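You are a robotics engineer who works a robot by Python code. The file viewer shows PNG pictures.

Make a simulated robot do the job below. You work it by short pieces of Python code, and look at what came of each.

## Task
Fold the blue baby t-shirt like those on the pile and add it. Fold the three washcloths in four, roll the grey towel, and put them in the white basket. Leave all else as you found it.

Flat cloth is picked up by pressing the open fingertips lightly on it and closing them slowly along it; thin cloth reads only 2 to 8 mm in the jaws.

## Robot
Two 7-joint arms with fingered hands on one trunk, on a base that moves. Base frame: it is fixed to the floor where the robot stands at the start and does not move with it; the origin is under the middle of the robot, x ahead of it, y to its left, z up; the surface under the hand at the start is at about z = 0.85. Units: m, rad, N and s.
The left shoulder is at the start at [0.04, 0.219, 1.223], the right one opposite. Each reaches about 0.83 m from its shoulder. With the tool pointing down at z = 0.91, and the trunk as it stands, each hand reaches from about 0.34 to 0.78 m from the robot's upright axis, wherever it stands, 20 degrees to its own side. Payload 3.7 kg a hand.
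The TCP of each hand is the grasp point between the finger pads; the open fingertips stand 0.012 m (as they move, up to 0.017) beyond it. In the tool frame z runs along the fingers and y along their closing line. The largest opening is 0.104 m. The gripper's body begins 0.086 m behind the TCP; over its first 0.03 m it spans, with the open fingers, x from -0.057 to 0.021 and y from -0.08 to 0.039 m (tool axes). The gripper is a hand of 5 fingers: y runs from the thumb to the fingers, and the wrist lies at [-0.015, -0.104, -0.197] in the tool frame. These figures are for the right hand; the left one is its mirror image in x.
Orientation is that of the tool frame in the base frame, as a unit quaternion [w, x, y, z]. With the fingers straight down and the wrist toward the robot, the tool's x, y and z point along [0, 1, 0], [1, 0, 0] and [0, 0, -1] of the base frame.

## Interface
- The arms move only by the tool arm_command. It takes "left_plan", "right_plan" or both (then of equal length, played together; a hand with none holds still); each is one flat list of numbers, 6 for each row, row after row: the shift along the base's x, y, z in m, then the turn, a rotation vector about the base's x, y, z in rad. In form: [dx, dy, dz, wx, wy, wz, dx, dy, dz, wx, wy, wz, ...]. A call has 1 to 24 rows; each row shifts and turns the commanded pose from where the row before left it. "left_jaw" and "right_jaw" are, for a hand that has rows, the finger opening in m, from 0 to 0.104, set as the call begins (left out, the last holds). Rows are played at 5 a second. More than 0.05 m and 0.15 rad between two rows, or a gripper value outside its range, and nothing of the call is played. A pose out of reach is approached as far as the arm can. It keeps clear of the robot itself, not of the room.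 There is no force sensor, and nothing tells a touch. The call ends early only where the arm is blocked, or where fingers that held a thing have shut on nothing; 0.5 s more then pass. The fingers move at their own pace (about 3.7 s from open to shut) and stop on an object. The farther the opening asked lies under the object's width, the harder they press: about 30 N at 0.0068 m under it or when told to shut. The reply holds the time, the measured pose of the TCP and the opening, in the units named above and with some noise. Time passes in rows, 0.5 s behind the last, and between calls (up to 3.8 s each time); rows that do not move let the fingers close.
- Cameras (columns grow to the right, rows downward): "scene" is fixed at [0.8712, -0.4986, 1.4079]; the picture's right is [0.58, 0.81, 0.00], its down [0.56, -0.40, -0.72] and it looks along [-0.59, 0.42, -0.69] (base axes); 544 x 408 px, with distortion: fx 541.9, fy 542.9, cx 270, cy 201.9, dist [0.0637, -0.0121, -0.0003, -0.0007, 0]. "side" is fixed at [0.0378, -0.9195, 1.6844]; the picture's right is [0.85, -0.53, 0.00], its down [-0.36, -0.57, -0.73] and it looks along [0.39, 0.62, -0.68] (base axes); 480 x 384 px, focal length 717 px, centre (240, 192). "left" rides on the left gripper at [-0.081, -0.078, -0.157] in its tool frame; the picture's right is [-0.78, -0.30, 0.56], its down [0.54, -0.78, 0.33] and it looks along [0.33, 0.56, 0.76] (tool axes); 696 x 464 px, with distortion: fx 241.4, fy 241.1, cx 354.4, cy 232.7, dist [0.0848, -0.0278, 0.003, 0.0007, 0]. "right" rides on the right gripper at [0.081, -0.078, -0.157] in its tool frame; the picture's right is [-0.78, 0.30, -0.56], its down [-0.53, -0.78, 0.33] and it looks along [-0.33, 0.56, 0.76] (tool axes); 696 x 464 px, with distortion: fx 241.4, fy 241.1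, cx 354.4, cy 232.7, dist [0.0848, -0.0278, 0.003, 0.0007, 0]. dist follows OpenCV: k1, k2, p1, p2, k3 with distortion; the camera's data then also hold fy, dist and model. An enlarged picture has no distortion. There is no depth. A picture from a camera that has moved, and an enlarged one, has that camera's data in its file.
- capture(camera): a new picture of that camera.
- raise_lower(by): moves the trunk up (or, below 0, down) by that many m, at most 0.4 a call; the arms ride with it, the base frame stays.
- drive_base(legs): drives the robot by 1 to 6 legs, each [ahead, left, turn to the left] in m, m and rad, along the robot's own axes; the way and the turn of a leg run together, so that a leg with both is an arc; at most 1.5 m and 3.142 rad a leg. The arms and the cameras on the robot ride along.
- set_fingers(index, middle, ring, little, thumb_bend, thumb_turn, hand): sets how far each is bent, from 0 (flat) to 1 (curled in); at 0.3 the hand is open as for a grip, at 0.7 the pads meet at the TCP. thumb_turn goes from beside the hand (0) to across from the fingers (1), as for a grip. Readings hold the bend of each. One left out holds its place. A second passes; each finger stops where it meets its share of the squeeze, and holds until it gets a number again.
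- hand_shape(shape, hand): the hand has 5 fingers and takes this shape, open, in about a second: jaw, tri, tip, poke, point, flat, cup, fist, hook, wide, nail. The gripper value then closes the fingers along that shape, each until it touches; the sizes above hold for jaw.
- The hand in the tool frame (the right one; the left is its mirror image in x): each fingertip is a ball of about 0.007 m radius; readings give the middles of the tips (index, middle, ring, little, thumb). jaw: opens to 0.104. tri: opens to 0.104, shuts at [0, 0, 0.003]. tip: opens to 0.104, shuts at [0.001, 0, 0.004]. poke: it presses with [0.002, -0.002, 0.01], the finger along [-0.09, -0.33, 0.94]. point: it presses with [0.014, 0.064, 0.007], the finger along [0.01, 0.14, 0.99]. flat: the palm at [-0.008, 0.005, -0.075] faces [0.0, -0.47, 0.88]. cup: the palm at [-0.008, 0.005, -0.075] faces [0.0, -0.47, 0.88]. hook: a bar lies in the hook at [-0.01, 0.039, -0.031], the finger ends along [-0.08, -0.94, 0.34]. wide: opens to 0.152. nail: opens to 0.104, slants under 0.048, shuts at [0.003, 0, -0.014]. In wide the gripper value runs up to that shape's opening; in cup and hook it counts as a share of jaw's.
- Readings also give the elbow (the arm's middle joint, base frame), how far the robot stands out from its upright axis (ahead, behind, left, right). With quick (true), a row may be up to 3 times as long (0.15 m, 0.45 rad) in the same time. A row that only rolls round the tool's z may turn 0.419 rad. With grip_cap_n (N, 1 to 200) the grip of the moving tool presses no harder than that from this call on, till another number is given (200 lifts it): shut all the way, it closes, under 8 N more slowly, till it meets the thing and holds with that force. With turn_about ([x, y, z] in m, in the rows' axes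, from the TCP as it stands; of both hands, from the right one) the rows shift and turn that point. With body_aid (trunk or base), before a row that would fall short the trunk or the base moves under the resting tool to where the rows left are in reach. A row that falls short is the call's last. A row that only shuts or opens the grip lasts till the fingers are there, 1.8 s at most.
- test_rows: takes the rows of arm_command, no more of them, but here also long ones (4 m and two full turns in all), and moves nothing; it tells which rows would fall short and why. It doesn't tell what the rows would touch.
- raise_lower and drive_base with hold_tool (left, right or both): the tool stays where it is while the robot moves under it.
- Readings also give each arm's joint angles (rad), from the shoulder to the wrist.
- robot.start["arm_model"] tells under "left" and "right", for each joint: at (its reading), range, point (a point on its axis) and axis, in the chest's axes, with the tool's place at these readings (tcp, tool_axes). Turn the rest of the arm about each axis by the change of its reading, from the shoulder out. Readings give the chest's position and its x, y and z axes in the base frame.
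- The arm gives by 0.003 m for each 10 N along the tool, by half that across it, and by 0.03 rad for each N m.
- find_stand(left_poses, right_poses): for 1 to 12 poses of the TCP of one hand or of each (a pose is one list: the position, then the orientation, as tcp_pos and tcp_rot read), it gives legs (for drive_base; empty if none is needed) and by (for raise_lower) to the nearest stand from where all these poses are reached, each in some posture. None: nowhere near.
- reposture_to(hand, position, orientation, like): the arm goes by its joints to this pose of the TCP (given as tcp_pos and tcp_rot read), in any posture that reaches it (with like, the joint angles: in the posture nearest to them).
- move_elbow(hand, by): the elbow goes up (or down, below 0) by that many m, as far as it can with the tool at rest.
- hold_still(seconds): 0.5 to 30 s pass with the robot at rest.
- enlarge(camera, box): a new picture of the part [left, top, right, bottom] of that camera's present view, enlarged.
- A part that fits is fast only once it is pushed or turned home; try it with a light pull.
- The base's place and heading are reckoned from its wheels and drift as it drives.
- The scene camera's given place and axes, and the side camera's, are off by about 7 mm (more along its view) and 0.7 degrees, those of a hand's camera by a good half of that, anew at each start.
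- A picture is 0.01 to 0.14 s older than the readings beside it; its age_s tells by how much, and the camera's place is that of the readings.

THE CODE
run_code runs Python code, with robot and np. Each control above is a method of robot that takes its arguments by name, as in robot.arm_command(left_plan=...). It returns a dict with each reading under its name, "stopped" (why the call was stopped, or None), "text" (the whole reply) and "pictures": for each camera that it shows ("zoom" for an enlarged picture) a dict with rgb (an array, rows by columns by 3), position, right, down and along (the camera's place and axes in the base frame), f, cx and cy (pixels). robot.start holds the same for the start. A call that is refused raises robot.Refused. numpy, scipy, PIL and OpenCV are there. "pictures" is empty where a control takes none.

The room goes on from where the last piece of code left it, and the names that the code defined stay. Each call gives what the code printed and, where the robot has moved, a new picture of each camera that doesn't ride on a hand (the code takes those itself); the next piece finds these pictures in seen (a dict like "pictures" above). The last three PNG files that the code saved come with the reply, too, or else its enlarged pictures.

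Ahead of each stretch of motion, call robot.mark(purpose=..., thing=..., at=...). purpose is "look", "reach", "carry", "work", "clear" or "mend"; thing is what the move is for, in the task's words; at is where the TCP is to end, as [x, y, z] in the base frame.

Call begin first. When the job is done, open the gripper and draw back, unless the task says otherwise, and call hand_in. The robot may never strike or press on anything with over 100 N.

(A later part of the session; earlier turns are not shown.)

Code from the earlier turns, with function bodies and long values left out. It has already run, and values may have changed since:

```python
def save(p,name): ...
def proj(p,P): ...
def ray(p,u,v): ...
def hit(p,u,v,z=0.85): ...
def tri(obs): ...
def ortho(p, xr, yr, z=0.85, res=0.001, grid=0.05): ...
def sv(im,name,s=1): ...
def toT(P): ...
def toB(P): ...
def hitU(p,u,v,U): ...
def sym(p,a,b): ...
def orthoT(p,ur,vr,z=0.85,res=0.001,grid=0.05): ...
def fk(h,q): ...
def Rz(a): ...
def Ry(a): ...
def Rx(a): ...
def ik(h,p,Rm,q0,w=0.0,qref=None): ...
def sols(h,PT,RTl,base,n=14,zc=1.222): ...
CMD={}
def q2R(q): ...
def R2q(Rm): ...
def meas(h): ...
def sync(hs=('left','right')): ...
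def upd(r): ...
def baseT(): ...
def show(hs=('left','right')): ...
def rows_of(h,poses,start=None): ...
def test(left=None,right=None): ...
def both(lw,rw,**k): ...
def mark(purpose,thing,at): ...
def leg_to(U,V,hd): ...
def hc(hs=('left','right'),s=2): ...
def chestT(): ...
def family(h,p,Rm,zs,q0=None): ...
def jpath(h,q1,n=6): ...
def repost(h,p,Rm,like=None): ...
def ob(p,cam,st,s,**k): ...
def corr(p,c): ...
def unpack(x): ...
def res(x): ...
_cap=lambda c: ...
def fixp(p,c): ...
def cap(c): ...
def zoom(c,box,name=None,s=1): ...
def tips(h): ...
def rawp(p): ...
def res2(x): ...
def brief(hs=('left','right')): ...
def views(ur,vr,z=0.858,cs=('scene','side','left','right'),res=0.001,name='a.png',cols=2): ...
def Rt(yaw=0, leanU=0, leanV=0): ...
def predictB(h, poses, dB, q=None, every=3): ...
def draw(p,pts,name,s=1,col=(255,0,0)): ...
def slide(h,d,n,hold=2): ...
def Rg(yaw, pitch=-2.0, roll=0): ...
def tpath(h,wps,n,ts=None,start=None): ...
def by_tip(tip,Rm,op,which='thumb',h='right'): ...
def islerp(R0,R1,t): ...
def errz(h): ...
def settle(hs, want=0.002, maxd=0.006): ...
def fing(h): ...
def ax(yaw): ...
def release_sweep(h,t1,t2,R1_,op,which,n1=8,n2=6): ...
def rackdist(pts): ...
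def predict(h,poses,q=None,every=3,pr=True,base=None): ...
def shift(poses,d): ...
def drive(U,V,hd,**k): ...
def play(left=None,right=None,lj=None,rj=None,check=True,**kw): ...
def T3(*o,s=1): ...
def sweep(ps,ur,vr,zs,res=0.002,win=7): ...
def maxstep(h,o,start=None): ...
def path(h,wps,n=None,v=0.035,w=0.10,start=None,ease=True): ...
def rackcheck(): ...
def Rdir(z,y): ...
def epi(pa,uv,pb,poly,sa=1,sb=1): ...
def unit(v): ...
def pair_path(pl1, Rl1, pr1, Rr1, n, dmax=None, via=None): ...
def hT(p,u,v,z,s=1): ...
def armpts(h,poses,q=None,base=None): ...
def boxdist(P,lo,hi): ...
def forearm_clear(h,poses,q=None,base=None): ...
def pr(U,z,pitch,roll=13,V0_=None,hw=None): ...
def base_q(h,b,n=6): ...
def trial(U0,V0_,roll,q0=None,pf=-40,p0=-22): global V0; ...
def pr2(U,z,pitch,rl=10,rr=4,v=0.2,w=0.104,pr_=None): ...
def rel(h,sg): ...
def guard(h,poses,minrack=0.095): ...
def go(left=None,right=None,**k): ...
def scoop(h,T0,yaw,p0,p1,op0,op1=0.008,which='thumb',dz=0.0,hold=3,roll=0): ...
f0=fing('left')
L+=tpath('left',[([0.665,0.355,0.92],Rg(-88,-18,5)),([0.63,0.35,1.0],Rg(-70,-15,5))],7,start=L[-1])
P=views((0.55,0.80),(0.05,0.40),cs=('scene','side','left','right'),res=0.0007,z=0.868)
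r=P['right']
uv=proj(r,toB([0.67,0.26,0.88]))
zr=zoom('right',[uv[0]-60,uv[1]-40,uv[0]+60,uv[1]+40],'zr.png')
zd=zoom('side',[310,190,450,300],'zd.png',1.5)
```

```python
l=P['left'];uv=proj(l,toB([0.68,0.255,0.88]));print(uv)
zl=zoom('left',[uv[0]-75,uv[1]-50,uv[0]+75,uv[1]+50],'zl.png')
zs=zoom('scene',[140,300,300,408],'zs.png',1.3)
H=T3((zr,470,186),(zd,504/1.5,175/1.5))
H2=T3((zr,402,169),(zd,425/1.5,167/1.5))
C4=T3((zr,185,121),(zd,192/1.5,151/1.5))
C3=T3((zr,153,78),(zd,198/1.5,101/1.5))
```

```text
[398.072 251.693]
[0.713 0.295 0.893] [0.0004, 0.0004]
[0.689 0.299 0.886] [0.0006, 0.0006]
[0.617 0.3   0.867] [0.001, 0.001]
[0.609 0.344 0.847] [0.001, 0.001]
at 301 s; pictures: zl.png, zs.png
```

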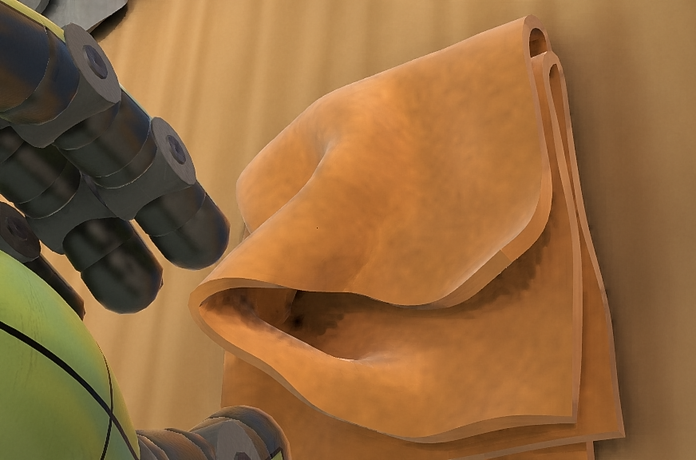

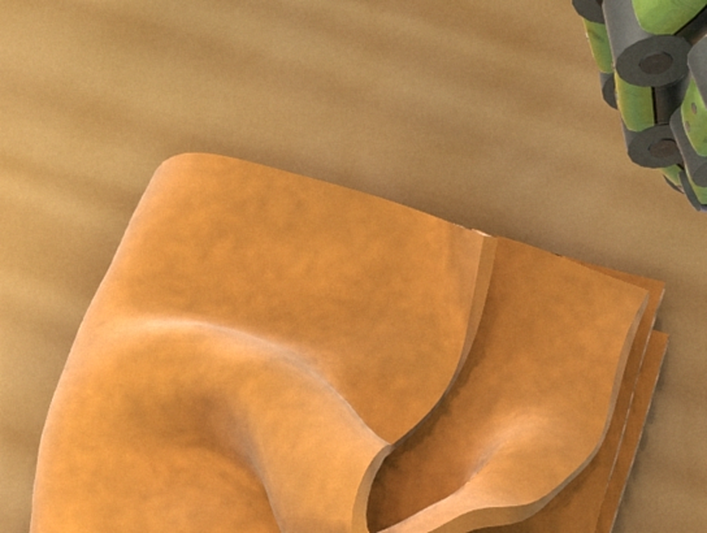

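```python
H=T3((zr,470,186),(zd,504/1.5,175/1.5),(zl,192,298))
H=T3((zd,504/1.5,175/1.5),(zl,192,298))
for uv in [(425,167),(385,195),(345,232)]:
    epi(zd,uv,zl,[(192,298),(230,280),(300,285),(400,303),(440,300),(510,250)],1.5,1)
print('inner')
for uv in [(400,531),(470,497),(545,478),(600,430)]:
    epi(zs,uv,zl,[(192,310),(260,368),(340,415),(410,437),(500,420),(577,417)],1.3,1)
print('outer')
for uv in [(365,500),(388,445),(460,365),(490,240)]:
    epi(zs,uv,zl,[(192,298),(230,280),(300,285),(400,303),(440,300),(510,250),(548,195)],1.3,1)
```

```text
[0.713 0.282 0.907] [0.0064, 0.0013, 0.0058]
[0.716 0.281 0.909] [0.0024, 0.0024]
[0.691 0.28  0.903] 0.0
[0.68  0.279 0.888] 0.0001
[0.671 0.277 0.871] 0.0001
inner
[0.709 0.287 0.918] 0.0034
[0.7   0.297 0.927] 0.0001
[0.687 0.31  0.918] 0.0001
[0.676 0.319 0.924] 0.0
outer
[0.667 0.257 0.837] 0.0
[0.656 0.259 0.845] 0.0
[0.642 0.274 0.87 ] 0.0
[0.618 0.274 0.887] 0.0
at 301 s; pictures: none, as the robot has not moved
```

```python
G=np.array([0.706,0.281,0.893]);RG=Rg(-90,-22,6)
L=tpath('left',[(G+[-0.008,0.022,0.045],RG),(G,RG)],12)
mark('mend','orange washcloth',G)
go(left=L,lj=0.036);brief()
zl=zoom('left',[280,170,480,370],'zl.png')
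zd=zoom('side',[310,190,450,300],'zd.png',1.5)
```

```text
left rack 0.159 pile 0.419 board 0.191 end elb [0.43 0.35 1.07] q [ 0.84  0.68 -0.36  0.69  1.73 -1.73 -1.84]
left cmd [0.706, 0.281, 0.893] err [-0.8 -0.2  1. ] rot [-0.1 -0.2  0.2] open 0.0369 tipz [0.8988, 0.9014, 0.9049, 0.9192, 0.8812] [0.56, 0.56, 0.56, 0.56, 0.56, 1.0]
right cmd [0.66, -0.09, 1.08] err [-1.2  0.4  1.2] rot [0.3 0.  0.1] open 0.0324 tipz [1.0835, 1.0832, 1.0866, 1.0993, 1.0724] [0.58, 0.58, 0.59, 0.59, 0.57, 1.0]
at 304 s; pictures: scene, side, zl.png, zd.png
```

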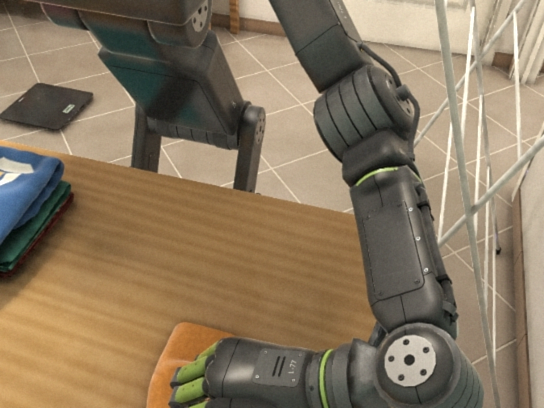

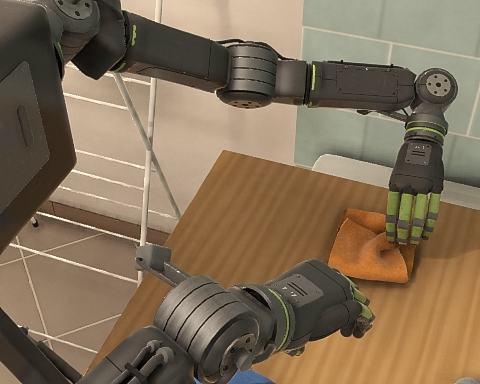

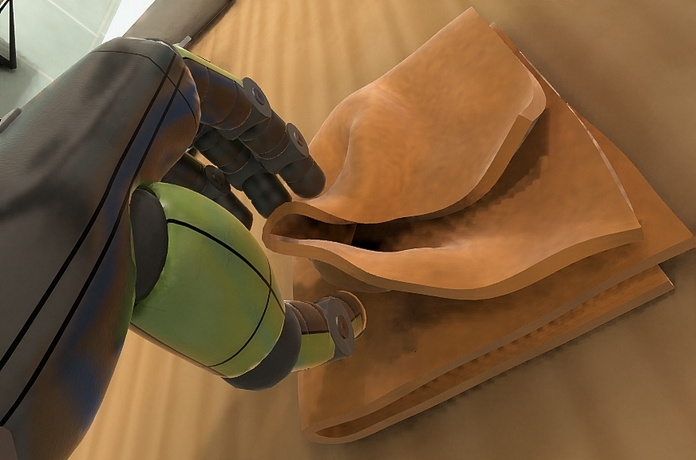

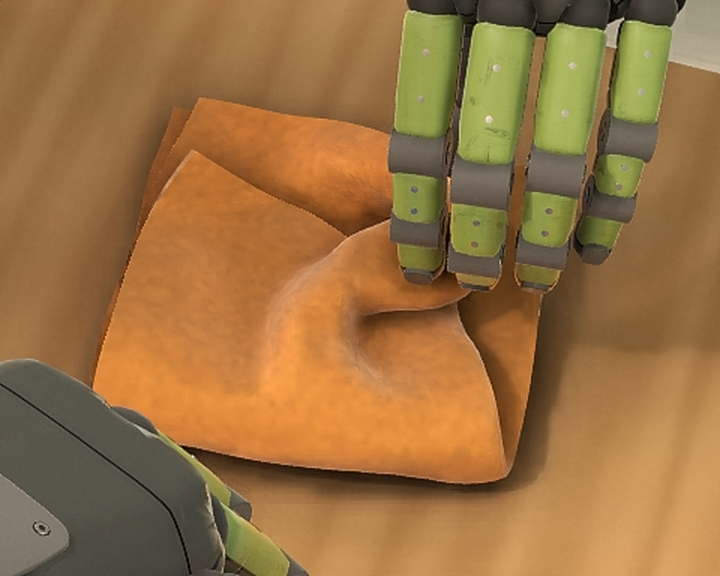

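```python
L=slide('left',[0,-0.002,0],4,3)
L+=tpath('left',[([0.716,0.295,0.894],Rg(-84,-26,8)),([0.726,0.307,0.885],Rg(-80,-30,9))],8,start=L[-1])
go(left=L,lj=0);brief()
zl=zoom('left',[280,170,480,370],'zl.png')
zd=zoom('side',[310,190,450,300],'zd.png',1.5)
r=cap('right');uv=proj(r,toB([0.67,0.26,0.88]))
zr=zoom('right',[uv[0]-60,uv[1]-40,uv[0]+60,uv[1]+40],'zr.png')
```

```text
left rack 0.205 pile 0.418 board 0.175 end elb [0.43 0.35 1.07] q [ 0.84  0.67 -0.25  0.51  1.79 -1.66 -1.93]
left cmd [0.726, 0.307, 0.885] err [-1.8 -0.4  1.1] rot [-0.1 -0.2 -0.1] open 0.0 tipz [0.8856, 0.8876, 0.8897, 0.9033, 0.8795] [0.66, 0.7, 0.72, 0.72, 0.7, 1.0]
right cmd [0.66, -0.09, 1.08] err [-1.4  0.3  1.3] rot [0.3 0.  0.1] open 0.0324 tipz [1.0836, 1.0833, 1.0867, 1.0994, 1.0725] [0.58, 0.58, 0.59, 0.59, 0.57, 1.0]
at 310 s; pictures: scene, side, zl.png, zd.png, zr.png
```

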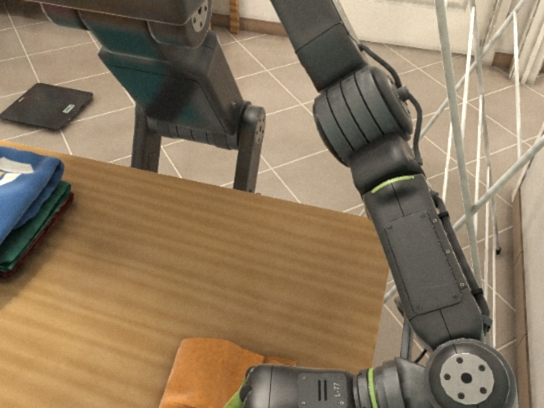

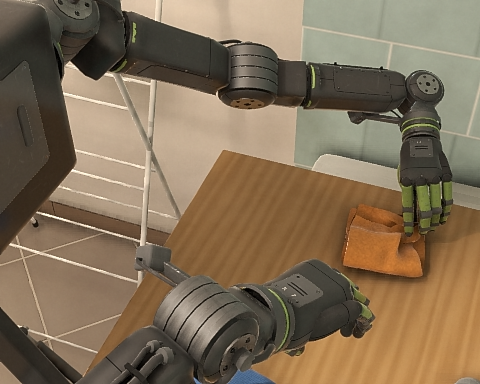

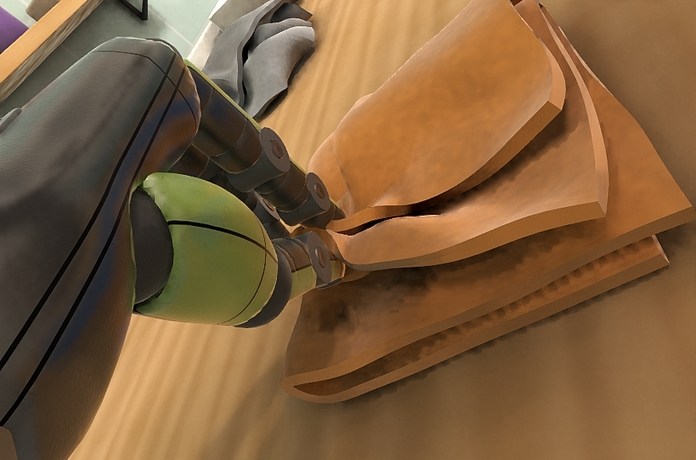

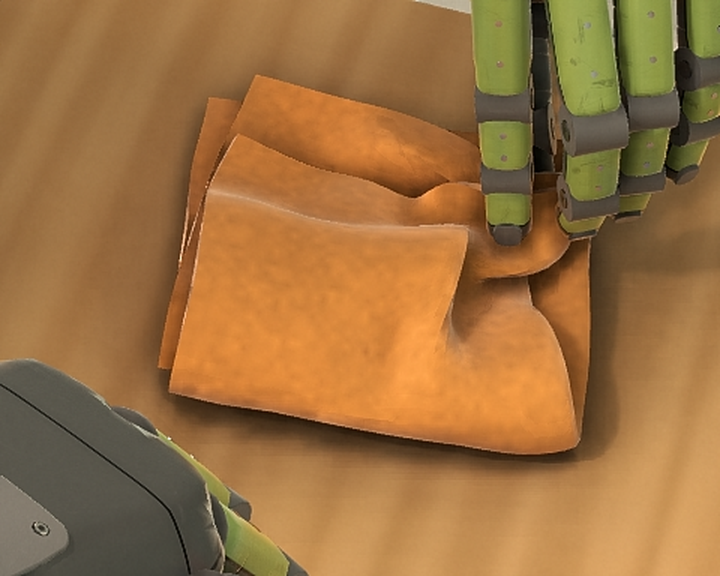

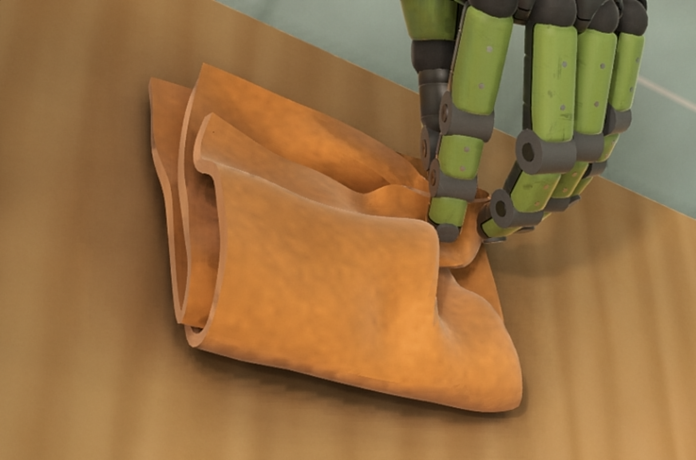

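```python
P=views((0.58,0.82),(0.15,0.40),cs=('side','right'),res=0.0005,z=0.872)
T3((zr,520,400),(zd,578/1.5,440/1.5))
T3((zr,440,300),(zd,452/1.5,315/1.5))
G=np.array([0.745,0.222,0.885]);RG=Rg(70,-28,0)
R_=tpath('right',[(G+[-0.02,-0.05,0.06],RG),(G,RG)],16)
predict('right',R_,every=0)
print(test(right=R_))
```

```text
[0.753 0.239 0.848] [0.0001, 0.0001]
[0.709 0.253 0.871] [0.0005, 0.0005]
right rack 0.596 worst err 0.0015 lowest elbow over board 1.08 end elb [ 0.489 -0.148  1.098] q [ 1.11 -0.37 -1.42  0.41  2.2  -0.42 -1.24]
every row is in reach
at 310 s; pictures: scene, side, a.png
```

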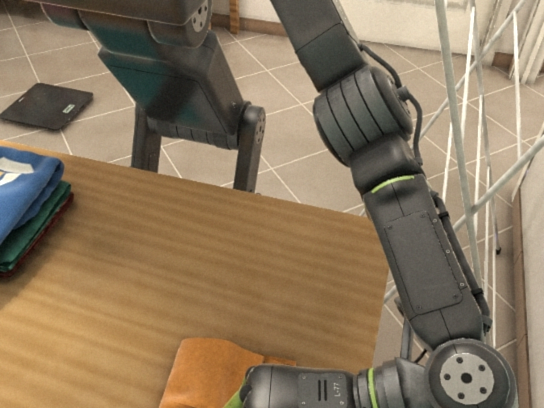

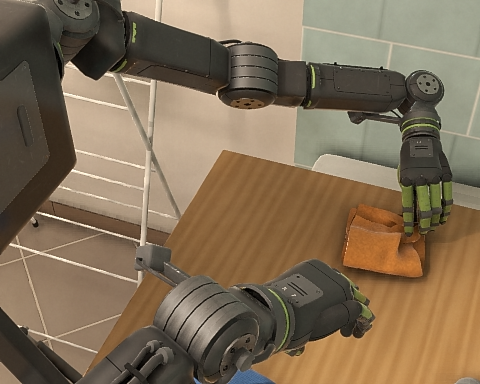

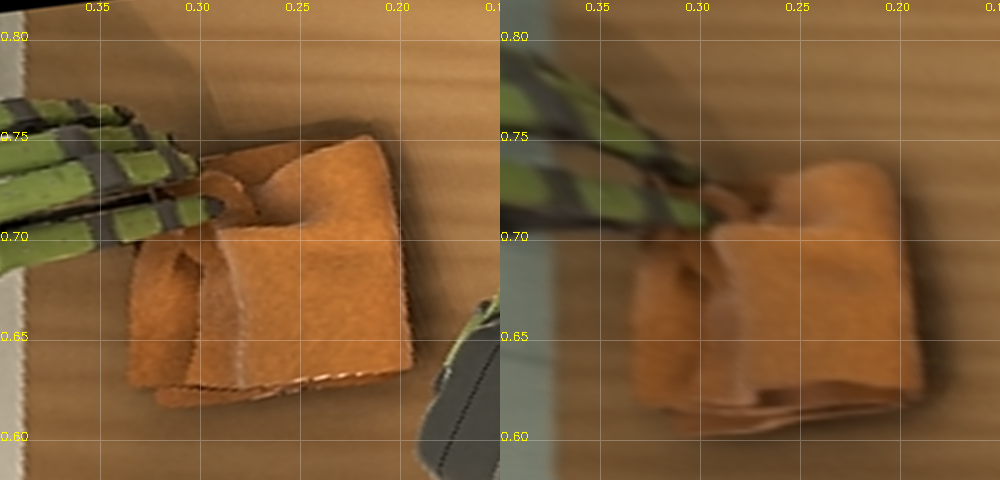

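```python
G=np.array([0.735,0.228,0.886]);RG=Rg(62,-30,0)
R_=tpath('right',[([0.69,0.10,0.99],Rg(63,-24)),(G+[-0.005,-0.012,0.03],RG),(G,RG)],18,ts=[1,1.8,2.4])
mark('mend','orange washcloth',G)
go(right=R_,rj=0);settle(['right'],maxd=0.008);brief()
zl=zoom('left',[280,170,480,370],'zl.png')
zd=zoom('side',[310,190,450,300],'zd.png',1.5)
zr=zoom('right',[200,170,440,370],'zr.png')
```

```text
right rack 0.602 pile 0.107 board 0.152 end elb [ 0.5  -0.18  1.09] q [ 1.12 -0.28 -1.63  0.69  1.63 -0.13 -0.41]
left cmd [0.726, 0.307, 0.885] err [-1.5  0.3  0.7] rot [-0.  -0.2 -0.1] open 0.0 tipz [0.8852, 0.8872, 0.8893, 0.9029, 0.8791] [0.66, 0.7, 0.72, 0.72, 0.7, 1.0]
right cmd [0.735, 0.228, 0.88] err [-1.   1.   0.7] rot [0.2 0.2 0.1] open 0.0 tipz [0.8785, 0.8786, 0.88, 0.892, 0.8808] [0.7, 0.7, 0.72, 0.72, 0.74, 1.0]
at 316 s; pictures: scene, side, zl.png, zd.png, zr.png
```

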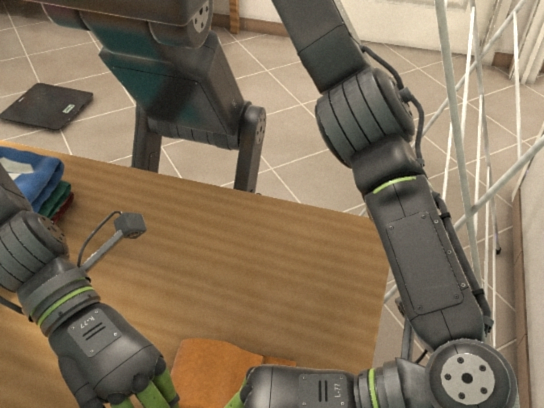

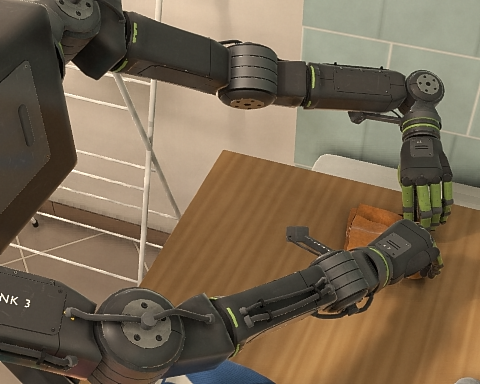

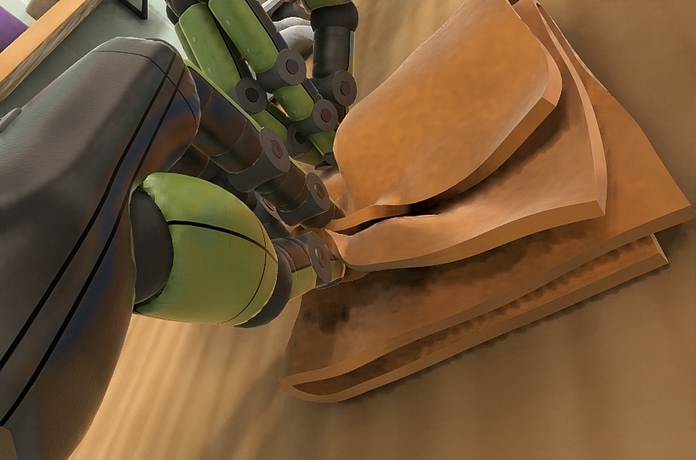

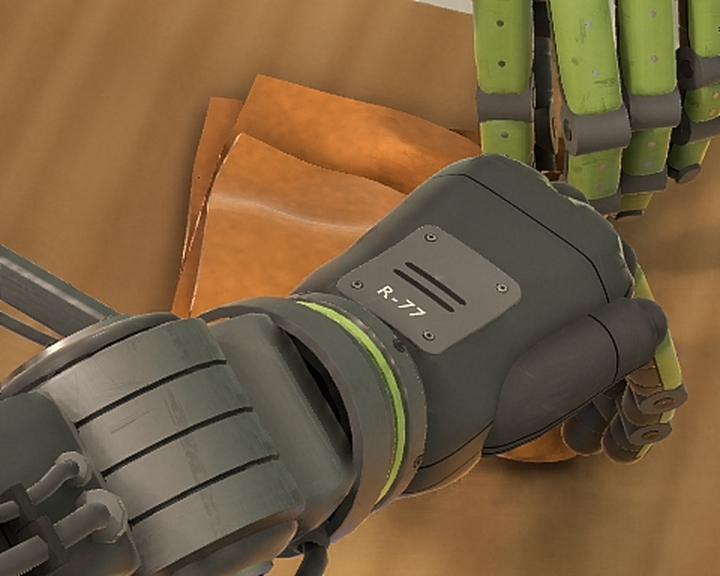

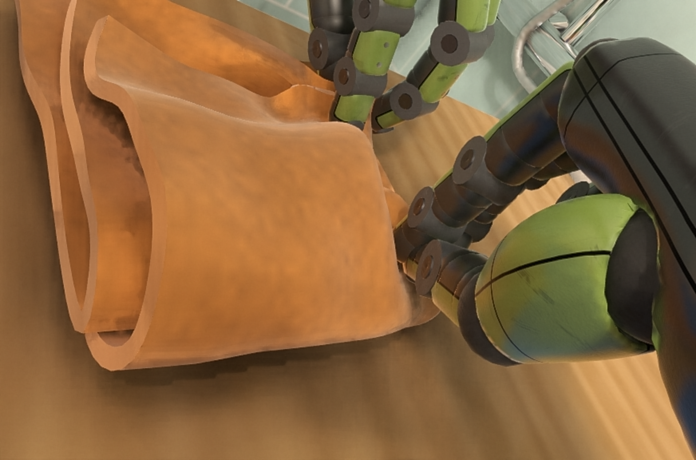

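```python
R_=slide('right',[0,0,-0.003],2,0)
L=[CMD['left']]*2+tpath('left',[([0.732,0.328,0.892],Rg(-78,-26,9))],8)
go(left=L,right=R_);brief()
zl=zoom('left',[280,170,480,370],'zl.png')
zd=zoom('side',[310,190,450,300],'zd.png',1.5)
zr=zoom('right',[200,150,440,370],'zr.png')
```

```text
left rack 0.204 pile 0.419 board 0.174 end elb [0.43 0.36 1.08] q [ 0.86  0.7  -0.27  0.53  1.75 -1.63 -1.9 ]
right rack 0.600 pile 0.099 board 0.143 end elb [ 0.49 -0.17  1.08] q [ 1.08 -0.28 -1.56  0.66  1.69 -0.14 -0.55]
left cmd [0.732, 0.328, 0.892] err [-0.8 -0.2 -0.2] rot [-0.4  0.2 -0. ] open 0.0 tipz [0.8908, 0.8928, 0.8953, 0.9092, 0.8854] [0.66, 0.7, 0.72, 0.72, 0.7, 1.0]
right cmd [0.735, 0.228, 0.877] err [-0.9  2.3  1.6] rot [0.4 0.2 0.3] open 0.0 tipz [0.8764, 0.8765, 0.8778, 0.8899, 0.8782] [0.7, 0.7, 0.72, 0.72, 0.74, 1.0]
at 318 s; pictures: scene, side, zl.png, zd.png, zr.png
```

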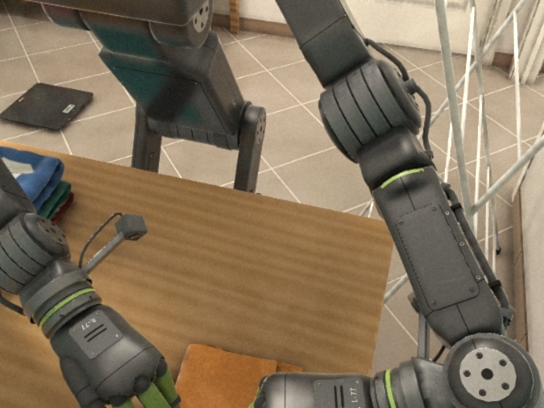

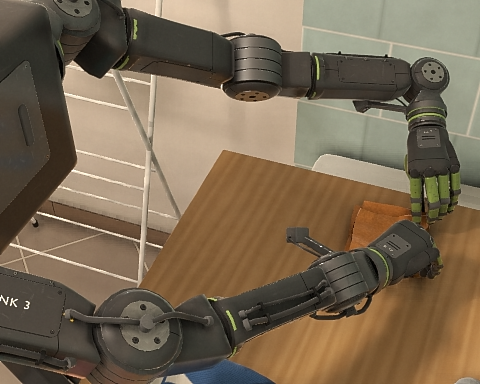

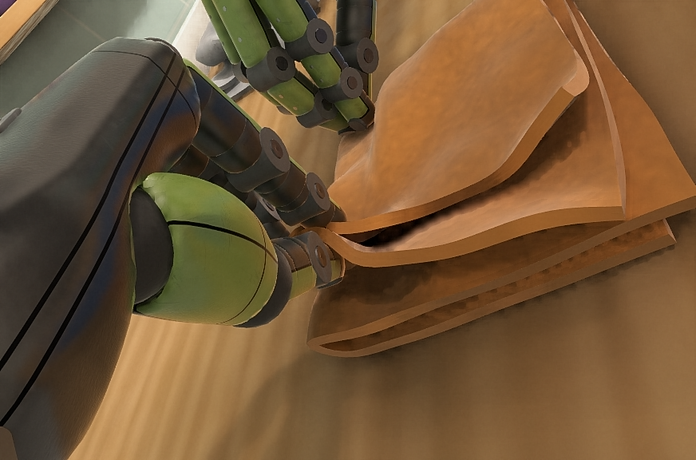

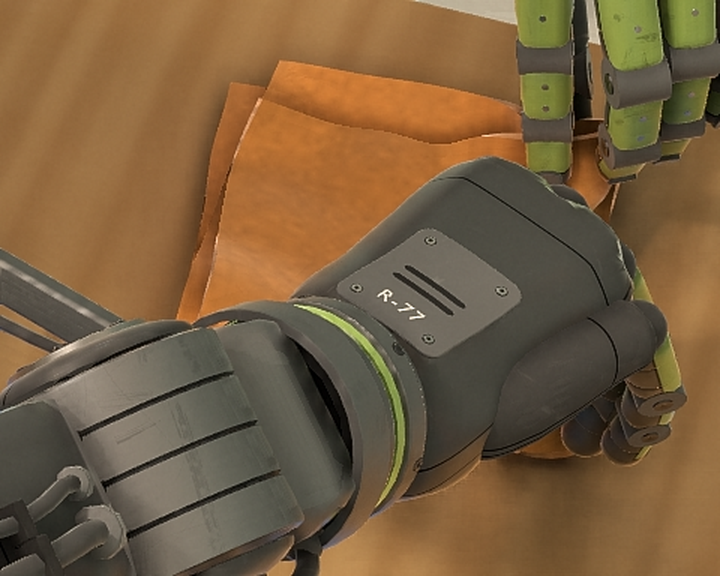

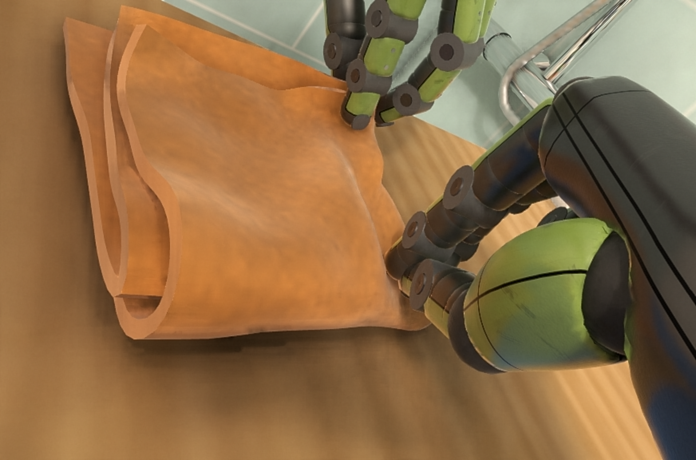

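```python
L=tpath('left',[([0.731,0.329,0.887],Rg(-78,-27,9))],2)
play(left=L)
p,Rm=CMD['left']
L=[(p+np.array(d),Rm) for d in [(0,0,0.001),(0,0.001,0.002),(0,0.003,0.004),(0,0.007,0.005),(-0.002,0.015,0.007),(-0.004,0.025,0.011)]]
L+=tpath('left',[([0.71,0.362,0.93],Rg(-74,-22,9)),([0.63,0.36,1.02],Rg(-60,-15,5))],9,start=L[-1])
R_=[CMD['right']]*6+tpath('right',[([0.732,0.222,0.90],Rg(62,-30)),([0.70,0.15,0.96],Rg(75,-24))],9)
mark('clear','orange washcloth',L[-1][0])
go(left=L,right=R_,lj=0.024);brief()
P=views((0.58,0.82),(0.12,0.40),cs=('scene','side','left','right'),res=0.0006,z=0.87)
l=P['left'];uv=proj(l,toB([0.69,0.27,0.88]))
zl=zoom('left',[uv[0]-90,uv[1]-60,uv[0]+90,uv[1]+60],'zl.png')
l=P['right'];uv=proj(l,toB([0.69,0.27,0.88]))
zr=zoom('right',[uv[0]-90,uv[1]-60,uv[0]+90,uv[1]+60],'zr.png')
```

```text
left rack 0.133 pile 0.427 board 0.191 end elb [0.28 0.45 1.1 ] q [ 0.21  1.13  0.15  1.55  1.87 -1.4  -1.09]
right rack 0.601 pile 0.099 board 0.142 end elb [ 0.53 -0.28  1.12] q [ 1.24  0.07 -1.49  1.22  1.56 -0.47 -0.37]
left cmd [0.63, 0.36, 1.02] err [-1.  -0.7  0.8] rot [-0.1  0.2  0.2] open 0.0249 tipz [1.0209, 1.0235, 1.0284, 1.0412, 1.0121] [0.61, 0.6, 0.61, 0.6, 0.61, 1.0]
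right cmd [0.7, 0.15, 0.96] err [-1.5  0.1  2.1] rot [ 0.1  0.1 -0.1] open 0.0003 tipz [0.9599, 0.959, 0.9628, 0.975, 0.9603] [0.7, 0.7, 0.71, 0.71, 0.67, 1.0]
at 322 s; pictures: scene, side, a.png, zl.png, zr.png
```

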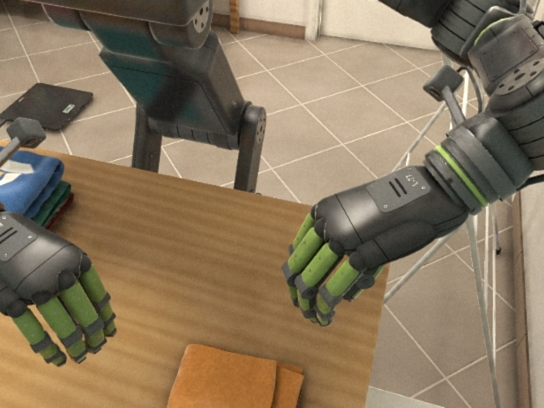

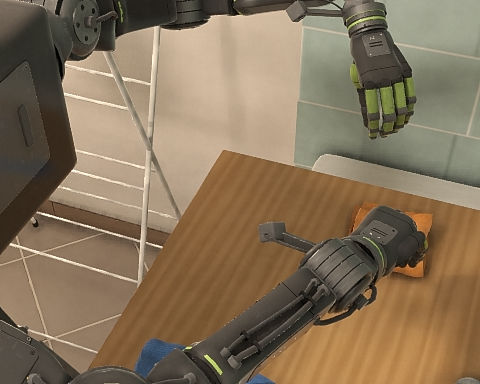

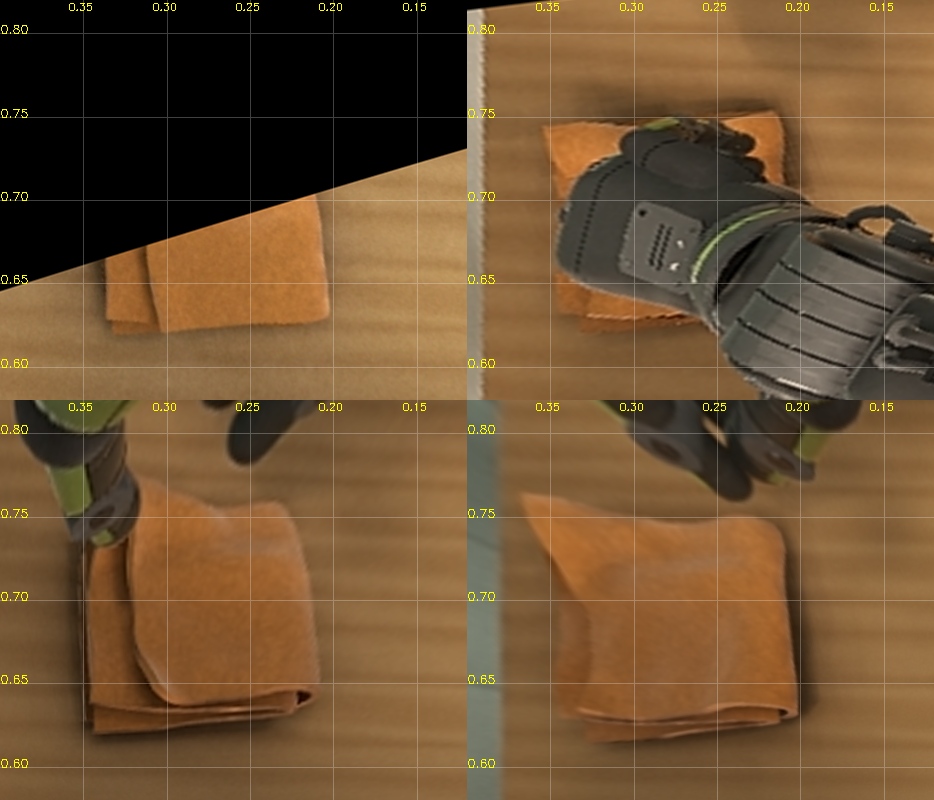

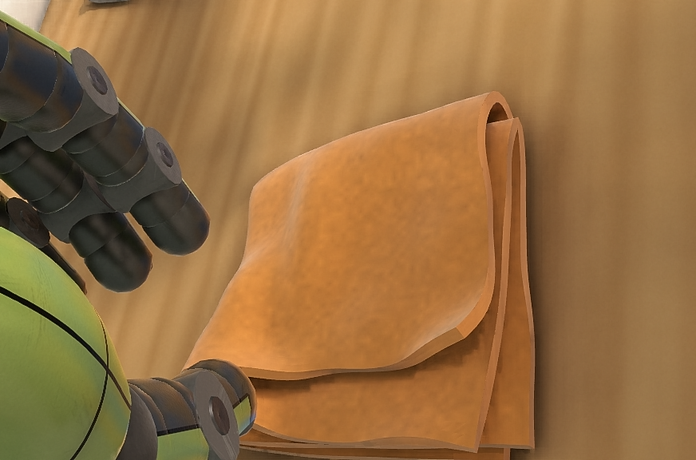

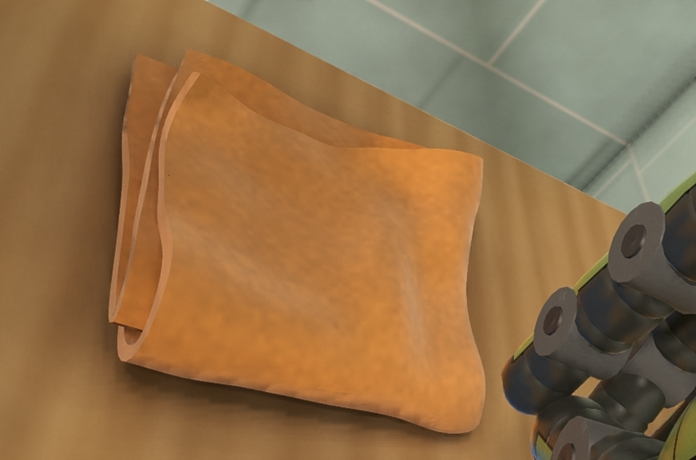

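```python
F0=np.array([0.695,0.247,0.883]);g=by_tip(F0,Rg(93,-24),0.042,'fing','right');print(g[0])
R_=tpath('right',[(g[0]+[0,-0.012,0.035],g[1]),g],11)
mark('reach','orange washcloth',g[0])
go(right=R_,rj=0.042);brief();print(tips('right'))
zr=zoom('right',[200,150,440,370],'zr.png')
l=cap('left');uv=proj(l,toB([0.69,0.24,0.88]))
zl=zoom('left',[uv[0]-75,uv[1]-50,uv[0]+75,uv[1]+50],'zl.png')
```

```text
[0.694 0.219 0.875]
right rack 0.593 pile 0.120 board 0.163 end elb [ 0.49 -0.15  1.11] q [ 1.16 -0.37 -1.57  0.37  2.44 -0.77 -1.51]
Traceback (most recent call last):
  File "code138", line 4, in <module>
    go(right=R_,rj=0.042);brief();print(tips('right'))
    ~~^^^^^^^^^^^^^^^^^^^
  File "code123", line 10, in go
    return play(left=left,right=right,**k)
  File "code63", line 11, in play
    if not t.startswith('every row'): raise RuntimeError(t)
                                      ^^^^^^^^^^^^^^^^^^^^^
RuntimeError: right hand would fall short: row 6, 7, 8, 9, 10, 11 (row 6: the arm would meet the robot's body; short by 0.004 m and 0.0 rad; the last pose is in reach with the trunk moved by -0.1 m; with body_aid the robot looks for a place from which the rows are in reach)
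at 322 s; pictures: scene, side
```

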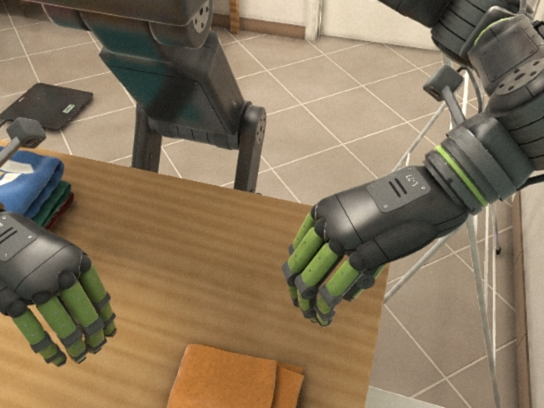

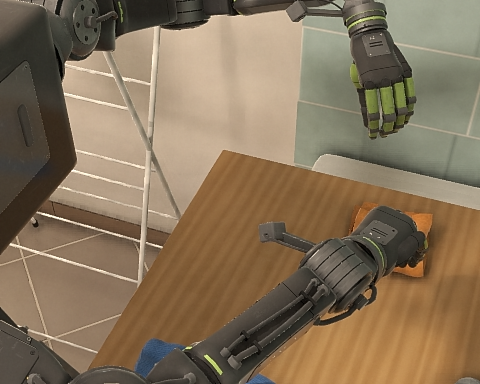

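```python
RG=Rg(86,-26,-6)
F0=np.array([0.696,0.246,0.8835]);g=by_tip(F0,RG,0.042,'fing','right');print(g[0])
R_=tpath('right',[(g[0]+[0,-0.012,0.035],g[1]),g],11)
go(right=R_,rj=0.042);brief();print(tips('right'))
zr=zoom('right',[200,150,440,370],'zr.png')
l=cap('left');uv=proj(l,toB([0.69,0.24,0.88]))
zl=zoom('left',[uv[0]-75,uv[1]-50,uv[0]+75,uv[1]+50],'zl.png')
```

```text
[0.692 0.219 0.875]
right rack 0.601 pile 0.098 board 0.154 end elb [ 0.49 -0.18  1.07] q [ 1.   -0.26 -1.27  0.69  1.81 -0.55 -1.18]
left cmd [0.63, 0.36, 1.02] err [-2.3 -0.6  0.8] rot [-0.1  0.1  0.1] open 0.0249 tipz [1.0209, 1.0235, 1.0284, 1.0413, 1.0121] [0.61, 0.6, 0.61, 0.6, 0.61, 1.0]
right cmd [0.6917, 0.2191, 0.8747] err [-1.5  1.5  5.8] rot [0.  0.3 0.1] open 0.0402 tipz [0.889, 0.8907, 0.8953, 0.909, 0.867] [0.54, 0.54, 0.54, 0.54, 0.56, 1.0]
[[0.687 0.248 0.889]
 [0.704 0.245 0.891]
 [0.72  0.243 0.895]
 [0.733 0.239 0.909]
 [0.689 0.199 0.867]]
at 325 s; pictures: scene, side, zr.png, zl.png
```

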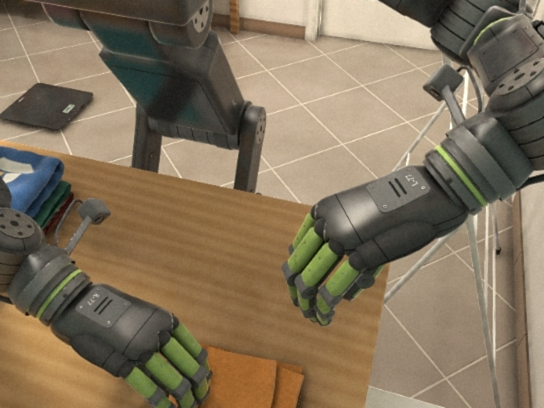

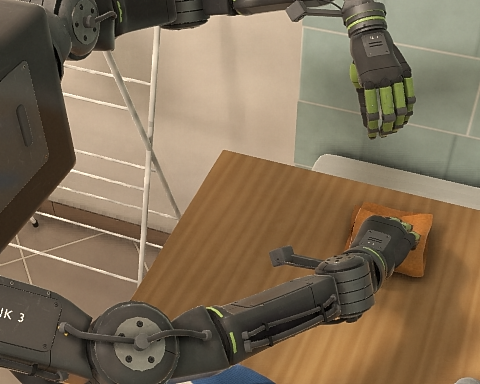

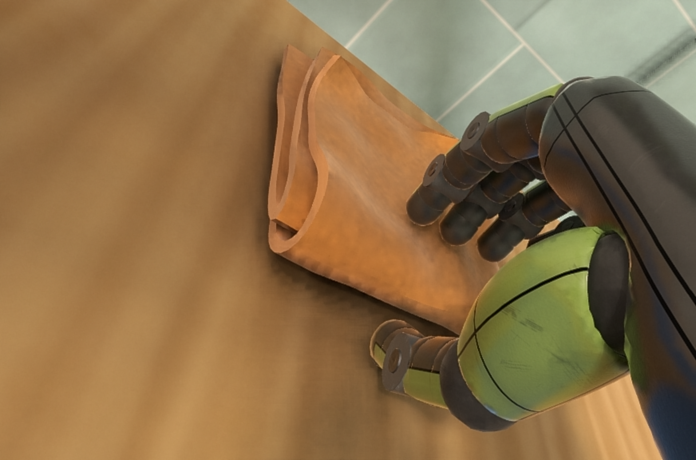

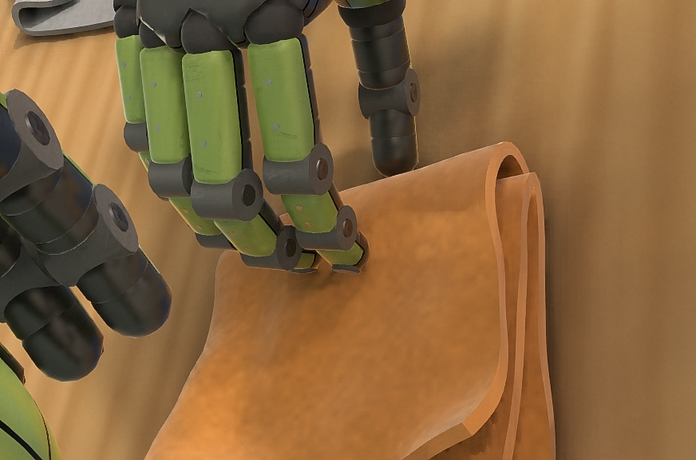

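```python
R_=[]
for op,pit,zf in [(0.037,-21,0.8835),(0.031,-22,0.8825),(0.026,-24,0.8825),(0.020,-27,0.883),(0.015,-30,0.885),(0.011,-33,0.888),(0.008,-35,0.891),(0.008,-36,0.893),(0.008,-36,0.894)]:
    R_.append(by_tip([0.696,0.246,zf],Rg(86,pit,-6),op,'fing','right'))
mark('carry','orange washcloth',[0.80,-0.25,0.90])
go(right=R_,rj=0);brief();print(tips('right'))
zr=zoom('right',[200,150,440,370],'zr.png')
l=cap('left');uv=proj(l,toB([0.69,0.24,0.88]))
zl=zoom('left',[uv[0]-75,uv[1]-50,uv[0]+75,uv[1]+50],'zl.png')
```

```text
right rack 0.600 pile 0.083 board 0.135 end elb [ 0.48 -0.17  1.06] q [ 0.96 -0.29 -1.19  0.62  2.11 -0.54 -1.54]
left cmd [0.63, 0.36, 1.02] err [-1.8 -0.3  0.6] rot [-0.1  0.2  0.1] open 0.0249 tipz [1.0207, 1.0233, 1.0282, 1.0411, 1.0119] [0.61, 0.6, 0.61, 0.6, 0.61, 1.0]
right cmd [0.6928, 0.2348, 0.8906] err [-2.8  0.3  1.4] rot [0.1 0.1 0.3] open 0.0 tipz [0.8907, 0.8908, 0.8937, 0.9057, 0.8829] [0.67, 0.7, 0.72, 0.72, 0.7, 1.0]
[[0.684 0.244 0.891]
 [0.703 0.239 0.891]
 [0.718 0.231 0.894]
 [0.731 0.225 0.906]
 [0.69  0.229 0.883]]
at 328 s; pictures: scene, side, zr.png, zl.png
```

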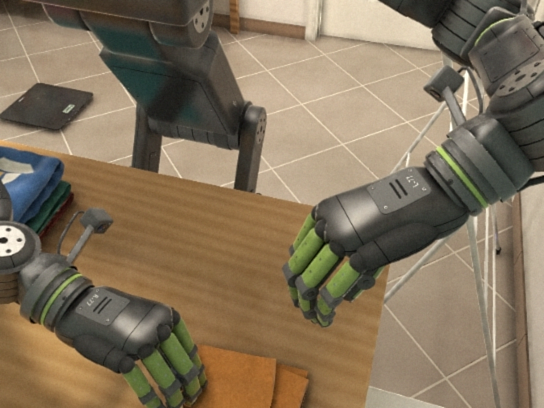

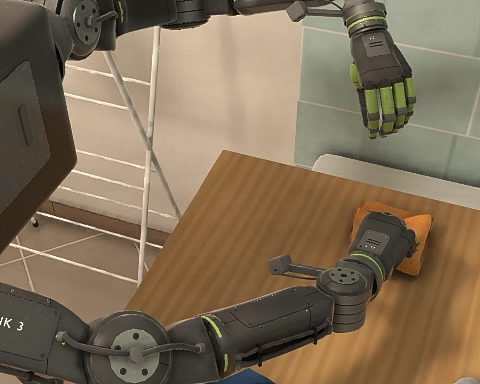

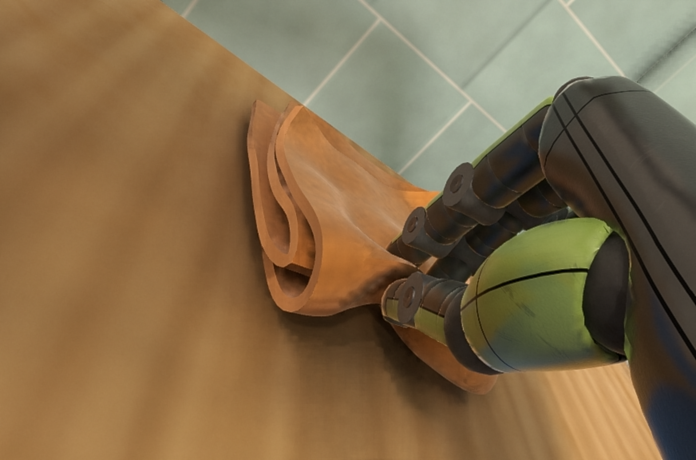

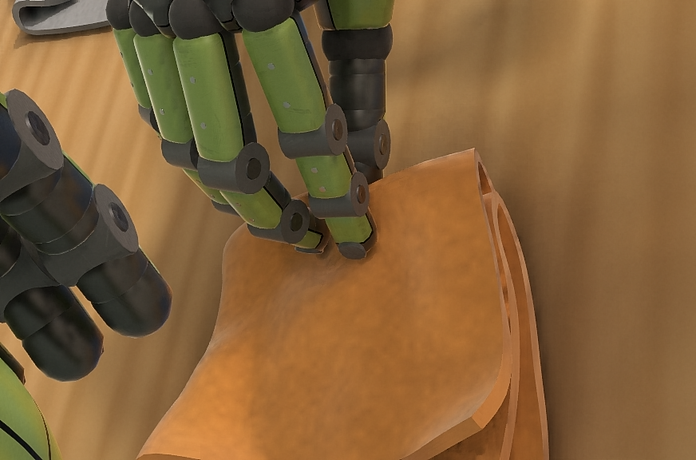

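```python
R_=tpath('right',[([0.695,0.232,0.93],Rg(82,-38,-4)),([0.70,0.215,0.985],Rg(72,-38,0))],10)
go(right=R_);brief()
zr=zoom('right',[200,150,440,370],'zr.png')
l=cap('left');uv=proj(l,toB([0.70,0.24,0.94]))
zl=zoom('left',[uv[0]-105,uv[1]-70,uv[0]+105,uv[1]+70],'zl.png')
```

```text
right rack 0.600 pile 0.087 board 0.139 end elb [ 0.54 -0.24  1.15] q [ 1.34 -0.05 -1.73  1.14  2.33 -0.04 -0.92]
left cmd [0.63, 0.36, 1.02] err [-1.6 -0.   0.3] rot [-0.1  0.2  0.1] open 0.0249 tipz [1.0204, 1.023, 1.0279, 1.0408, 1.0116] [0.61, 0.6, 0.61, 0.6, 0.61, 1.0]
right cmd [0.7, 0.215, 0.985] err [-1.5 -0.6  1.6] rot [0.3 0.2 0.1] open 0.0 tipz [0.9866, 0.9846, 0.9859, 0.9964, 0.9765] [0.67, 0.7, 0.72, 0.72, 0.7, 1.0]
at 331 s; pictures: scene, side, zr.png, zl.png
```

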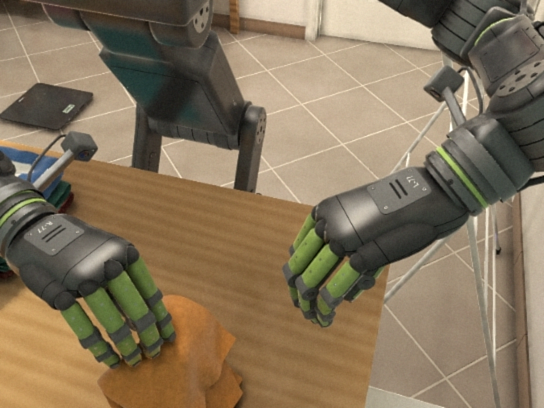

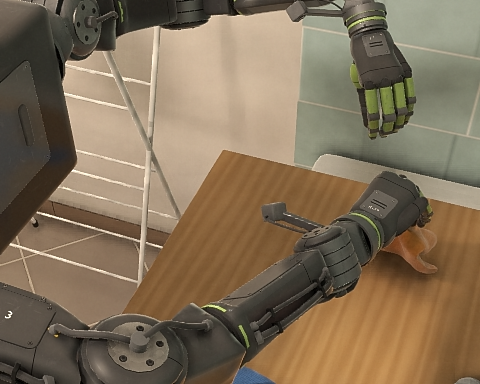

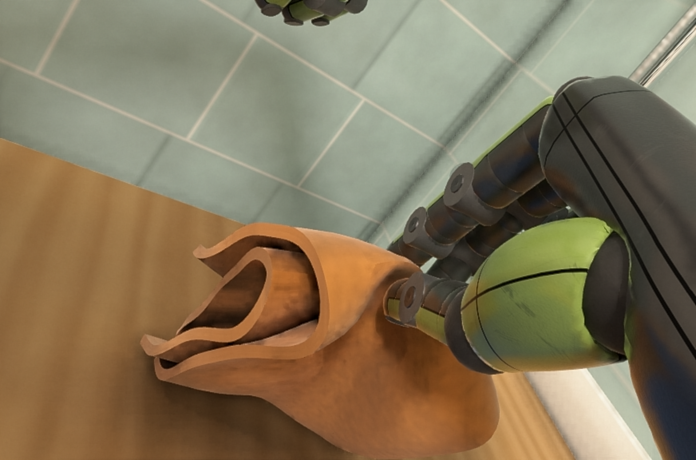

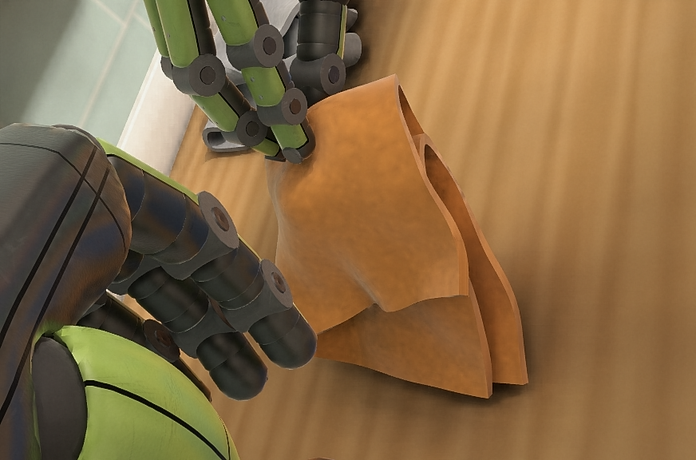

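```python
R_=tpath('right',[([0.705,0.205,1.015],Rg(66,-42,0)),([0.715,0.16,1.05],Rg(55,-46,0))],9)
go(right=R_);brief()
zr=zoom('right',[200,150,440,370],'zr.png')
l=cap('left');uv=proj(l,toB([0.73,0.19,1.0]))
zl=zoom('left',[uv[0]-105,uv[1]-70,uv[0]+105,uv[1]+70],'zl.png')
```

```text
right rack 0.600 pile 0.163 board 0.225 end elb [ 0.55 -0.29  1.23] q [ 1.61  0.08 -1.99  1.54  2.7   0.54 -0.94]
left cmd [0.63, 0.36, 1.02] err [-1.6  0.   0.3] rot [-0.1  0.2  0.1] open 0.0249 tipz [1.0204, 1.023, 1.0279, 1.0408, 1.0116] [0.61, 0.6, 0.61, 0.6, 0.61, 1.0]
right cmd [0.715, 0.16, 1.05] err [-1.5 -0.4  1.4] rot [-0.1 -0.1  0.3] open 0.0 tipz [1.0525, 1.0503, 1.0508, 1.0607, 1.042] [0.67, 0.7, 0.72, 0.72, 0.7, 1.0]
at 334 s; pictures: scene, side, zr.png, zl.png
```

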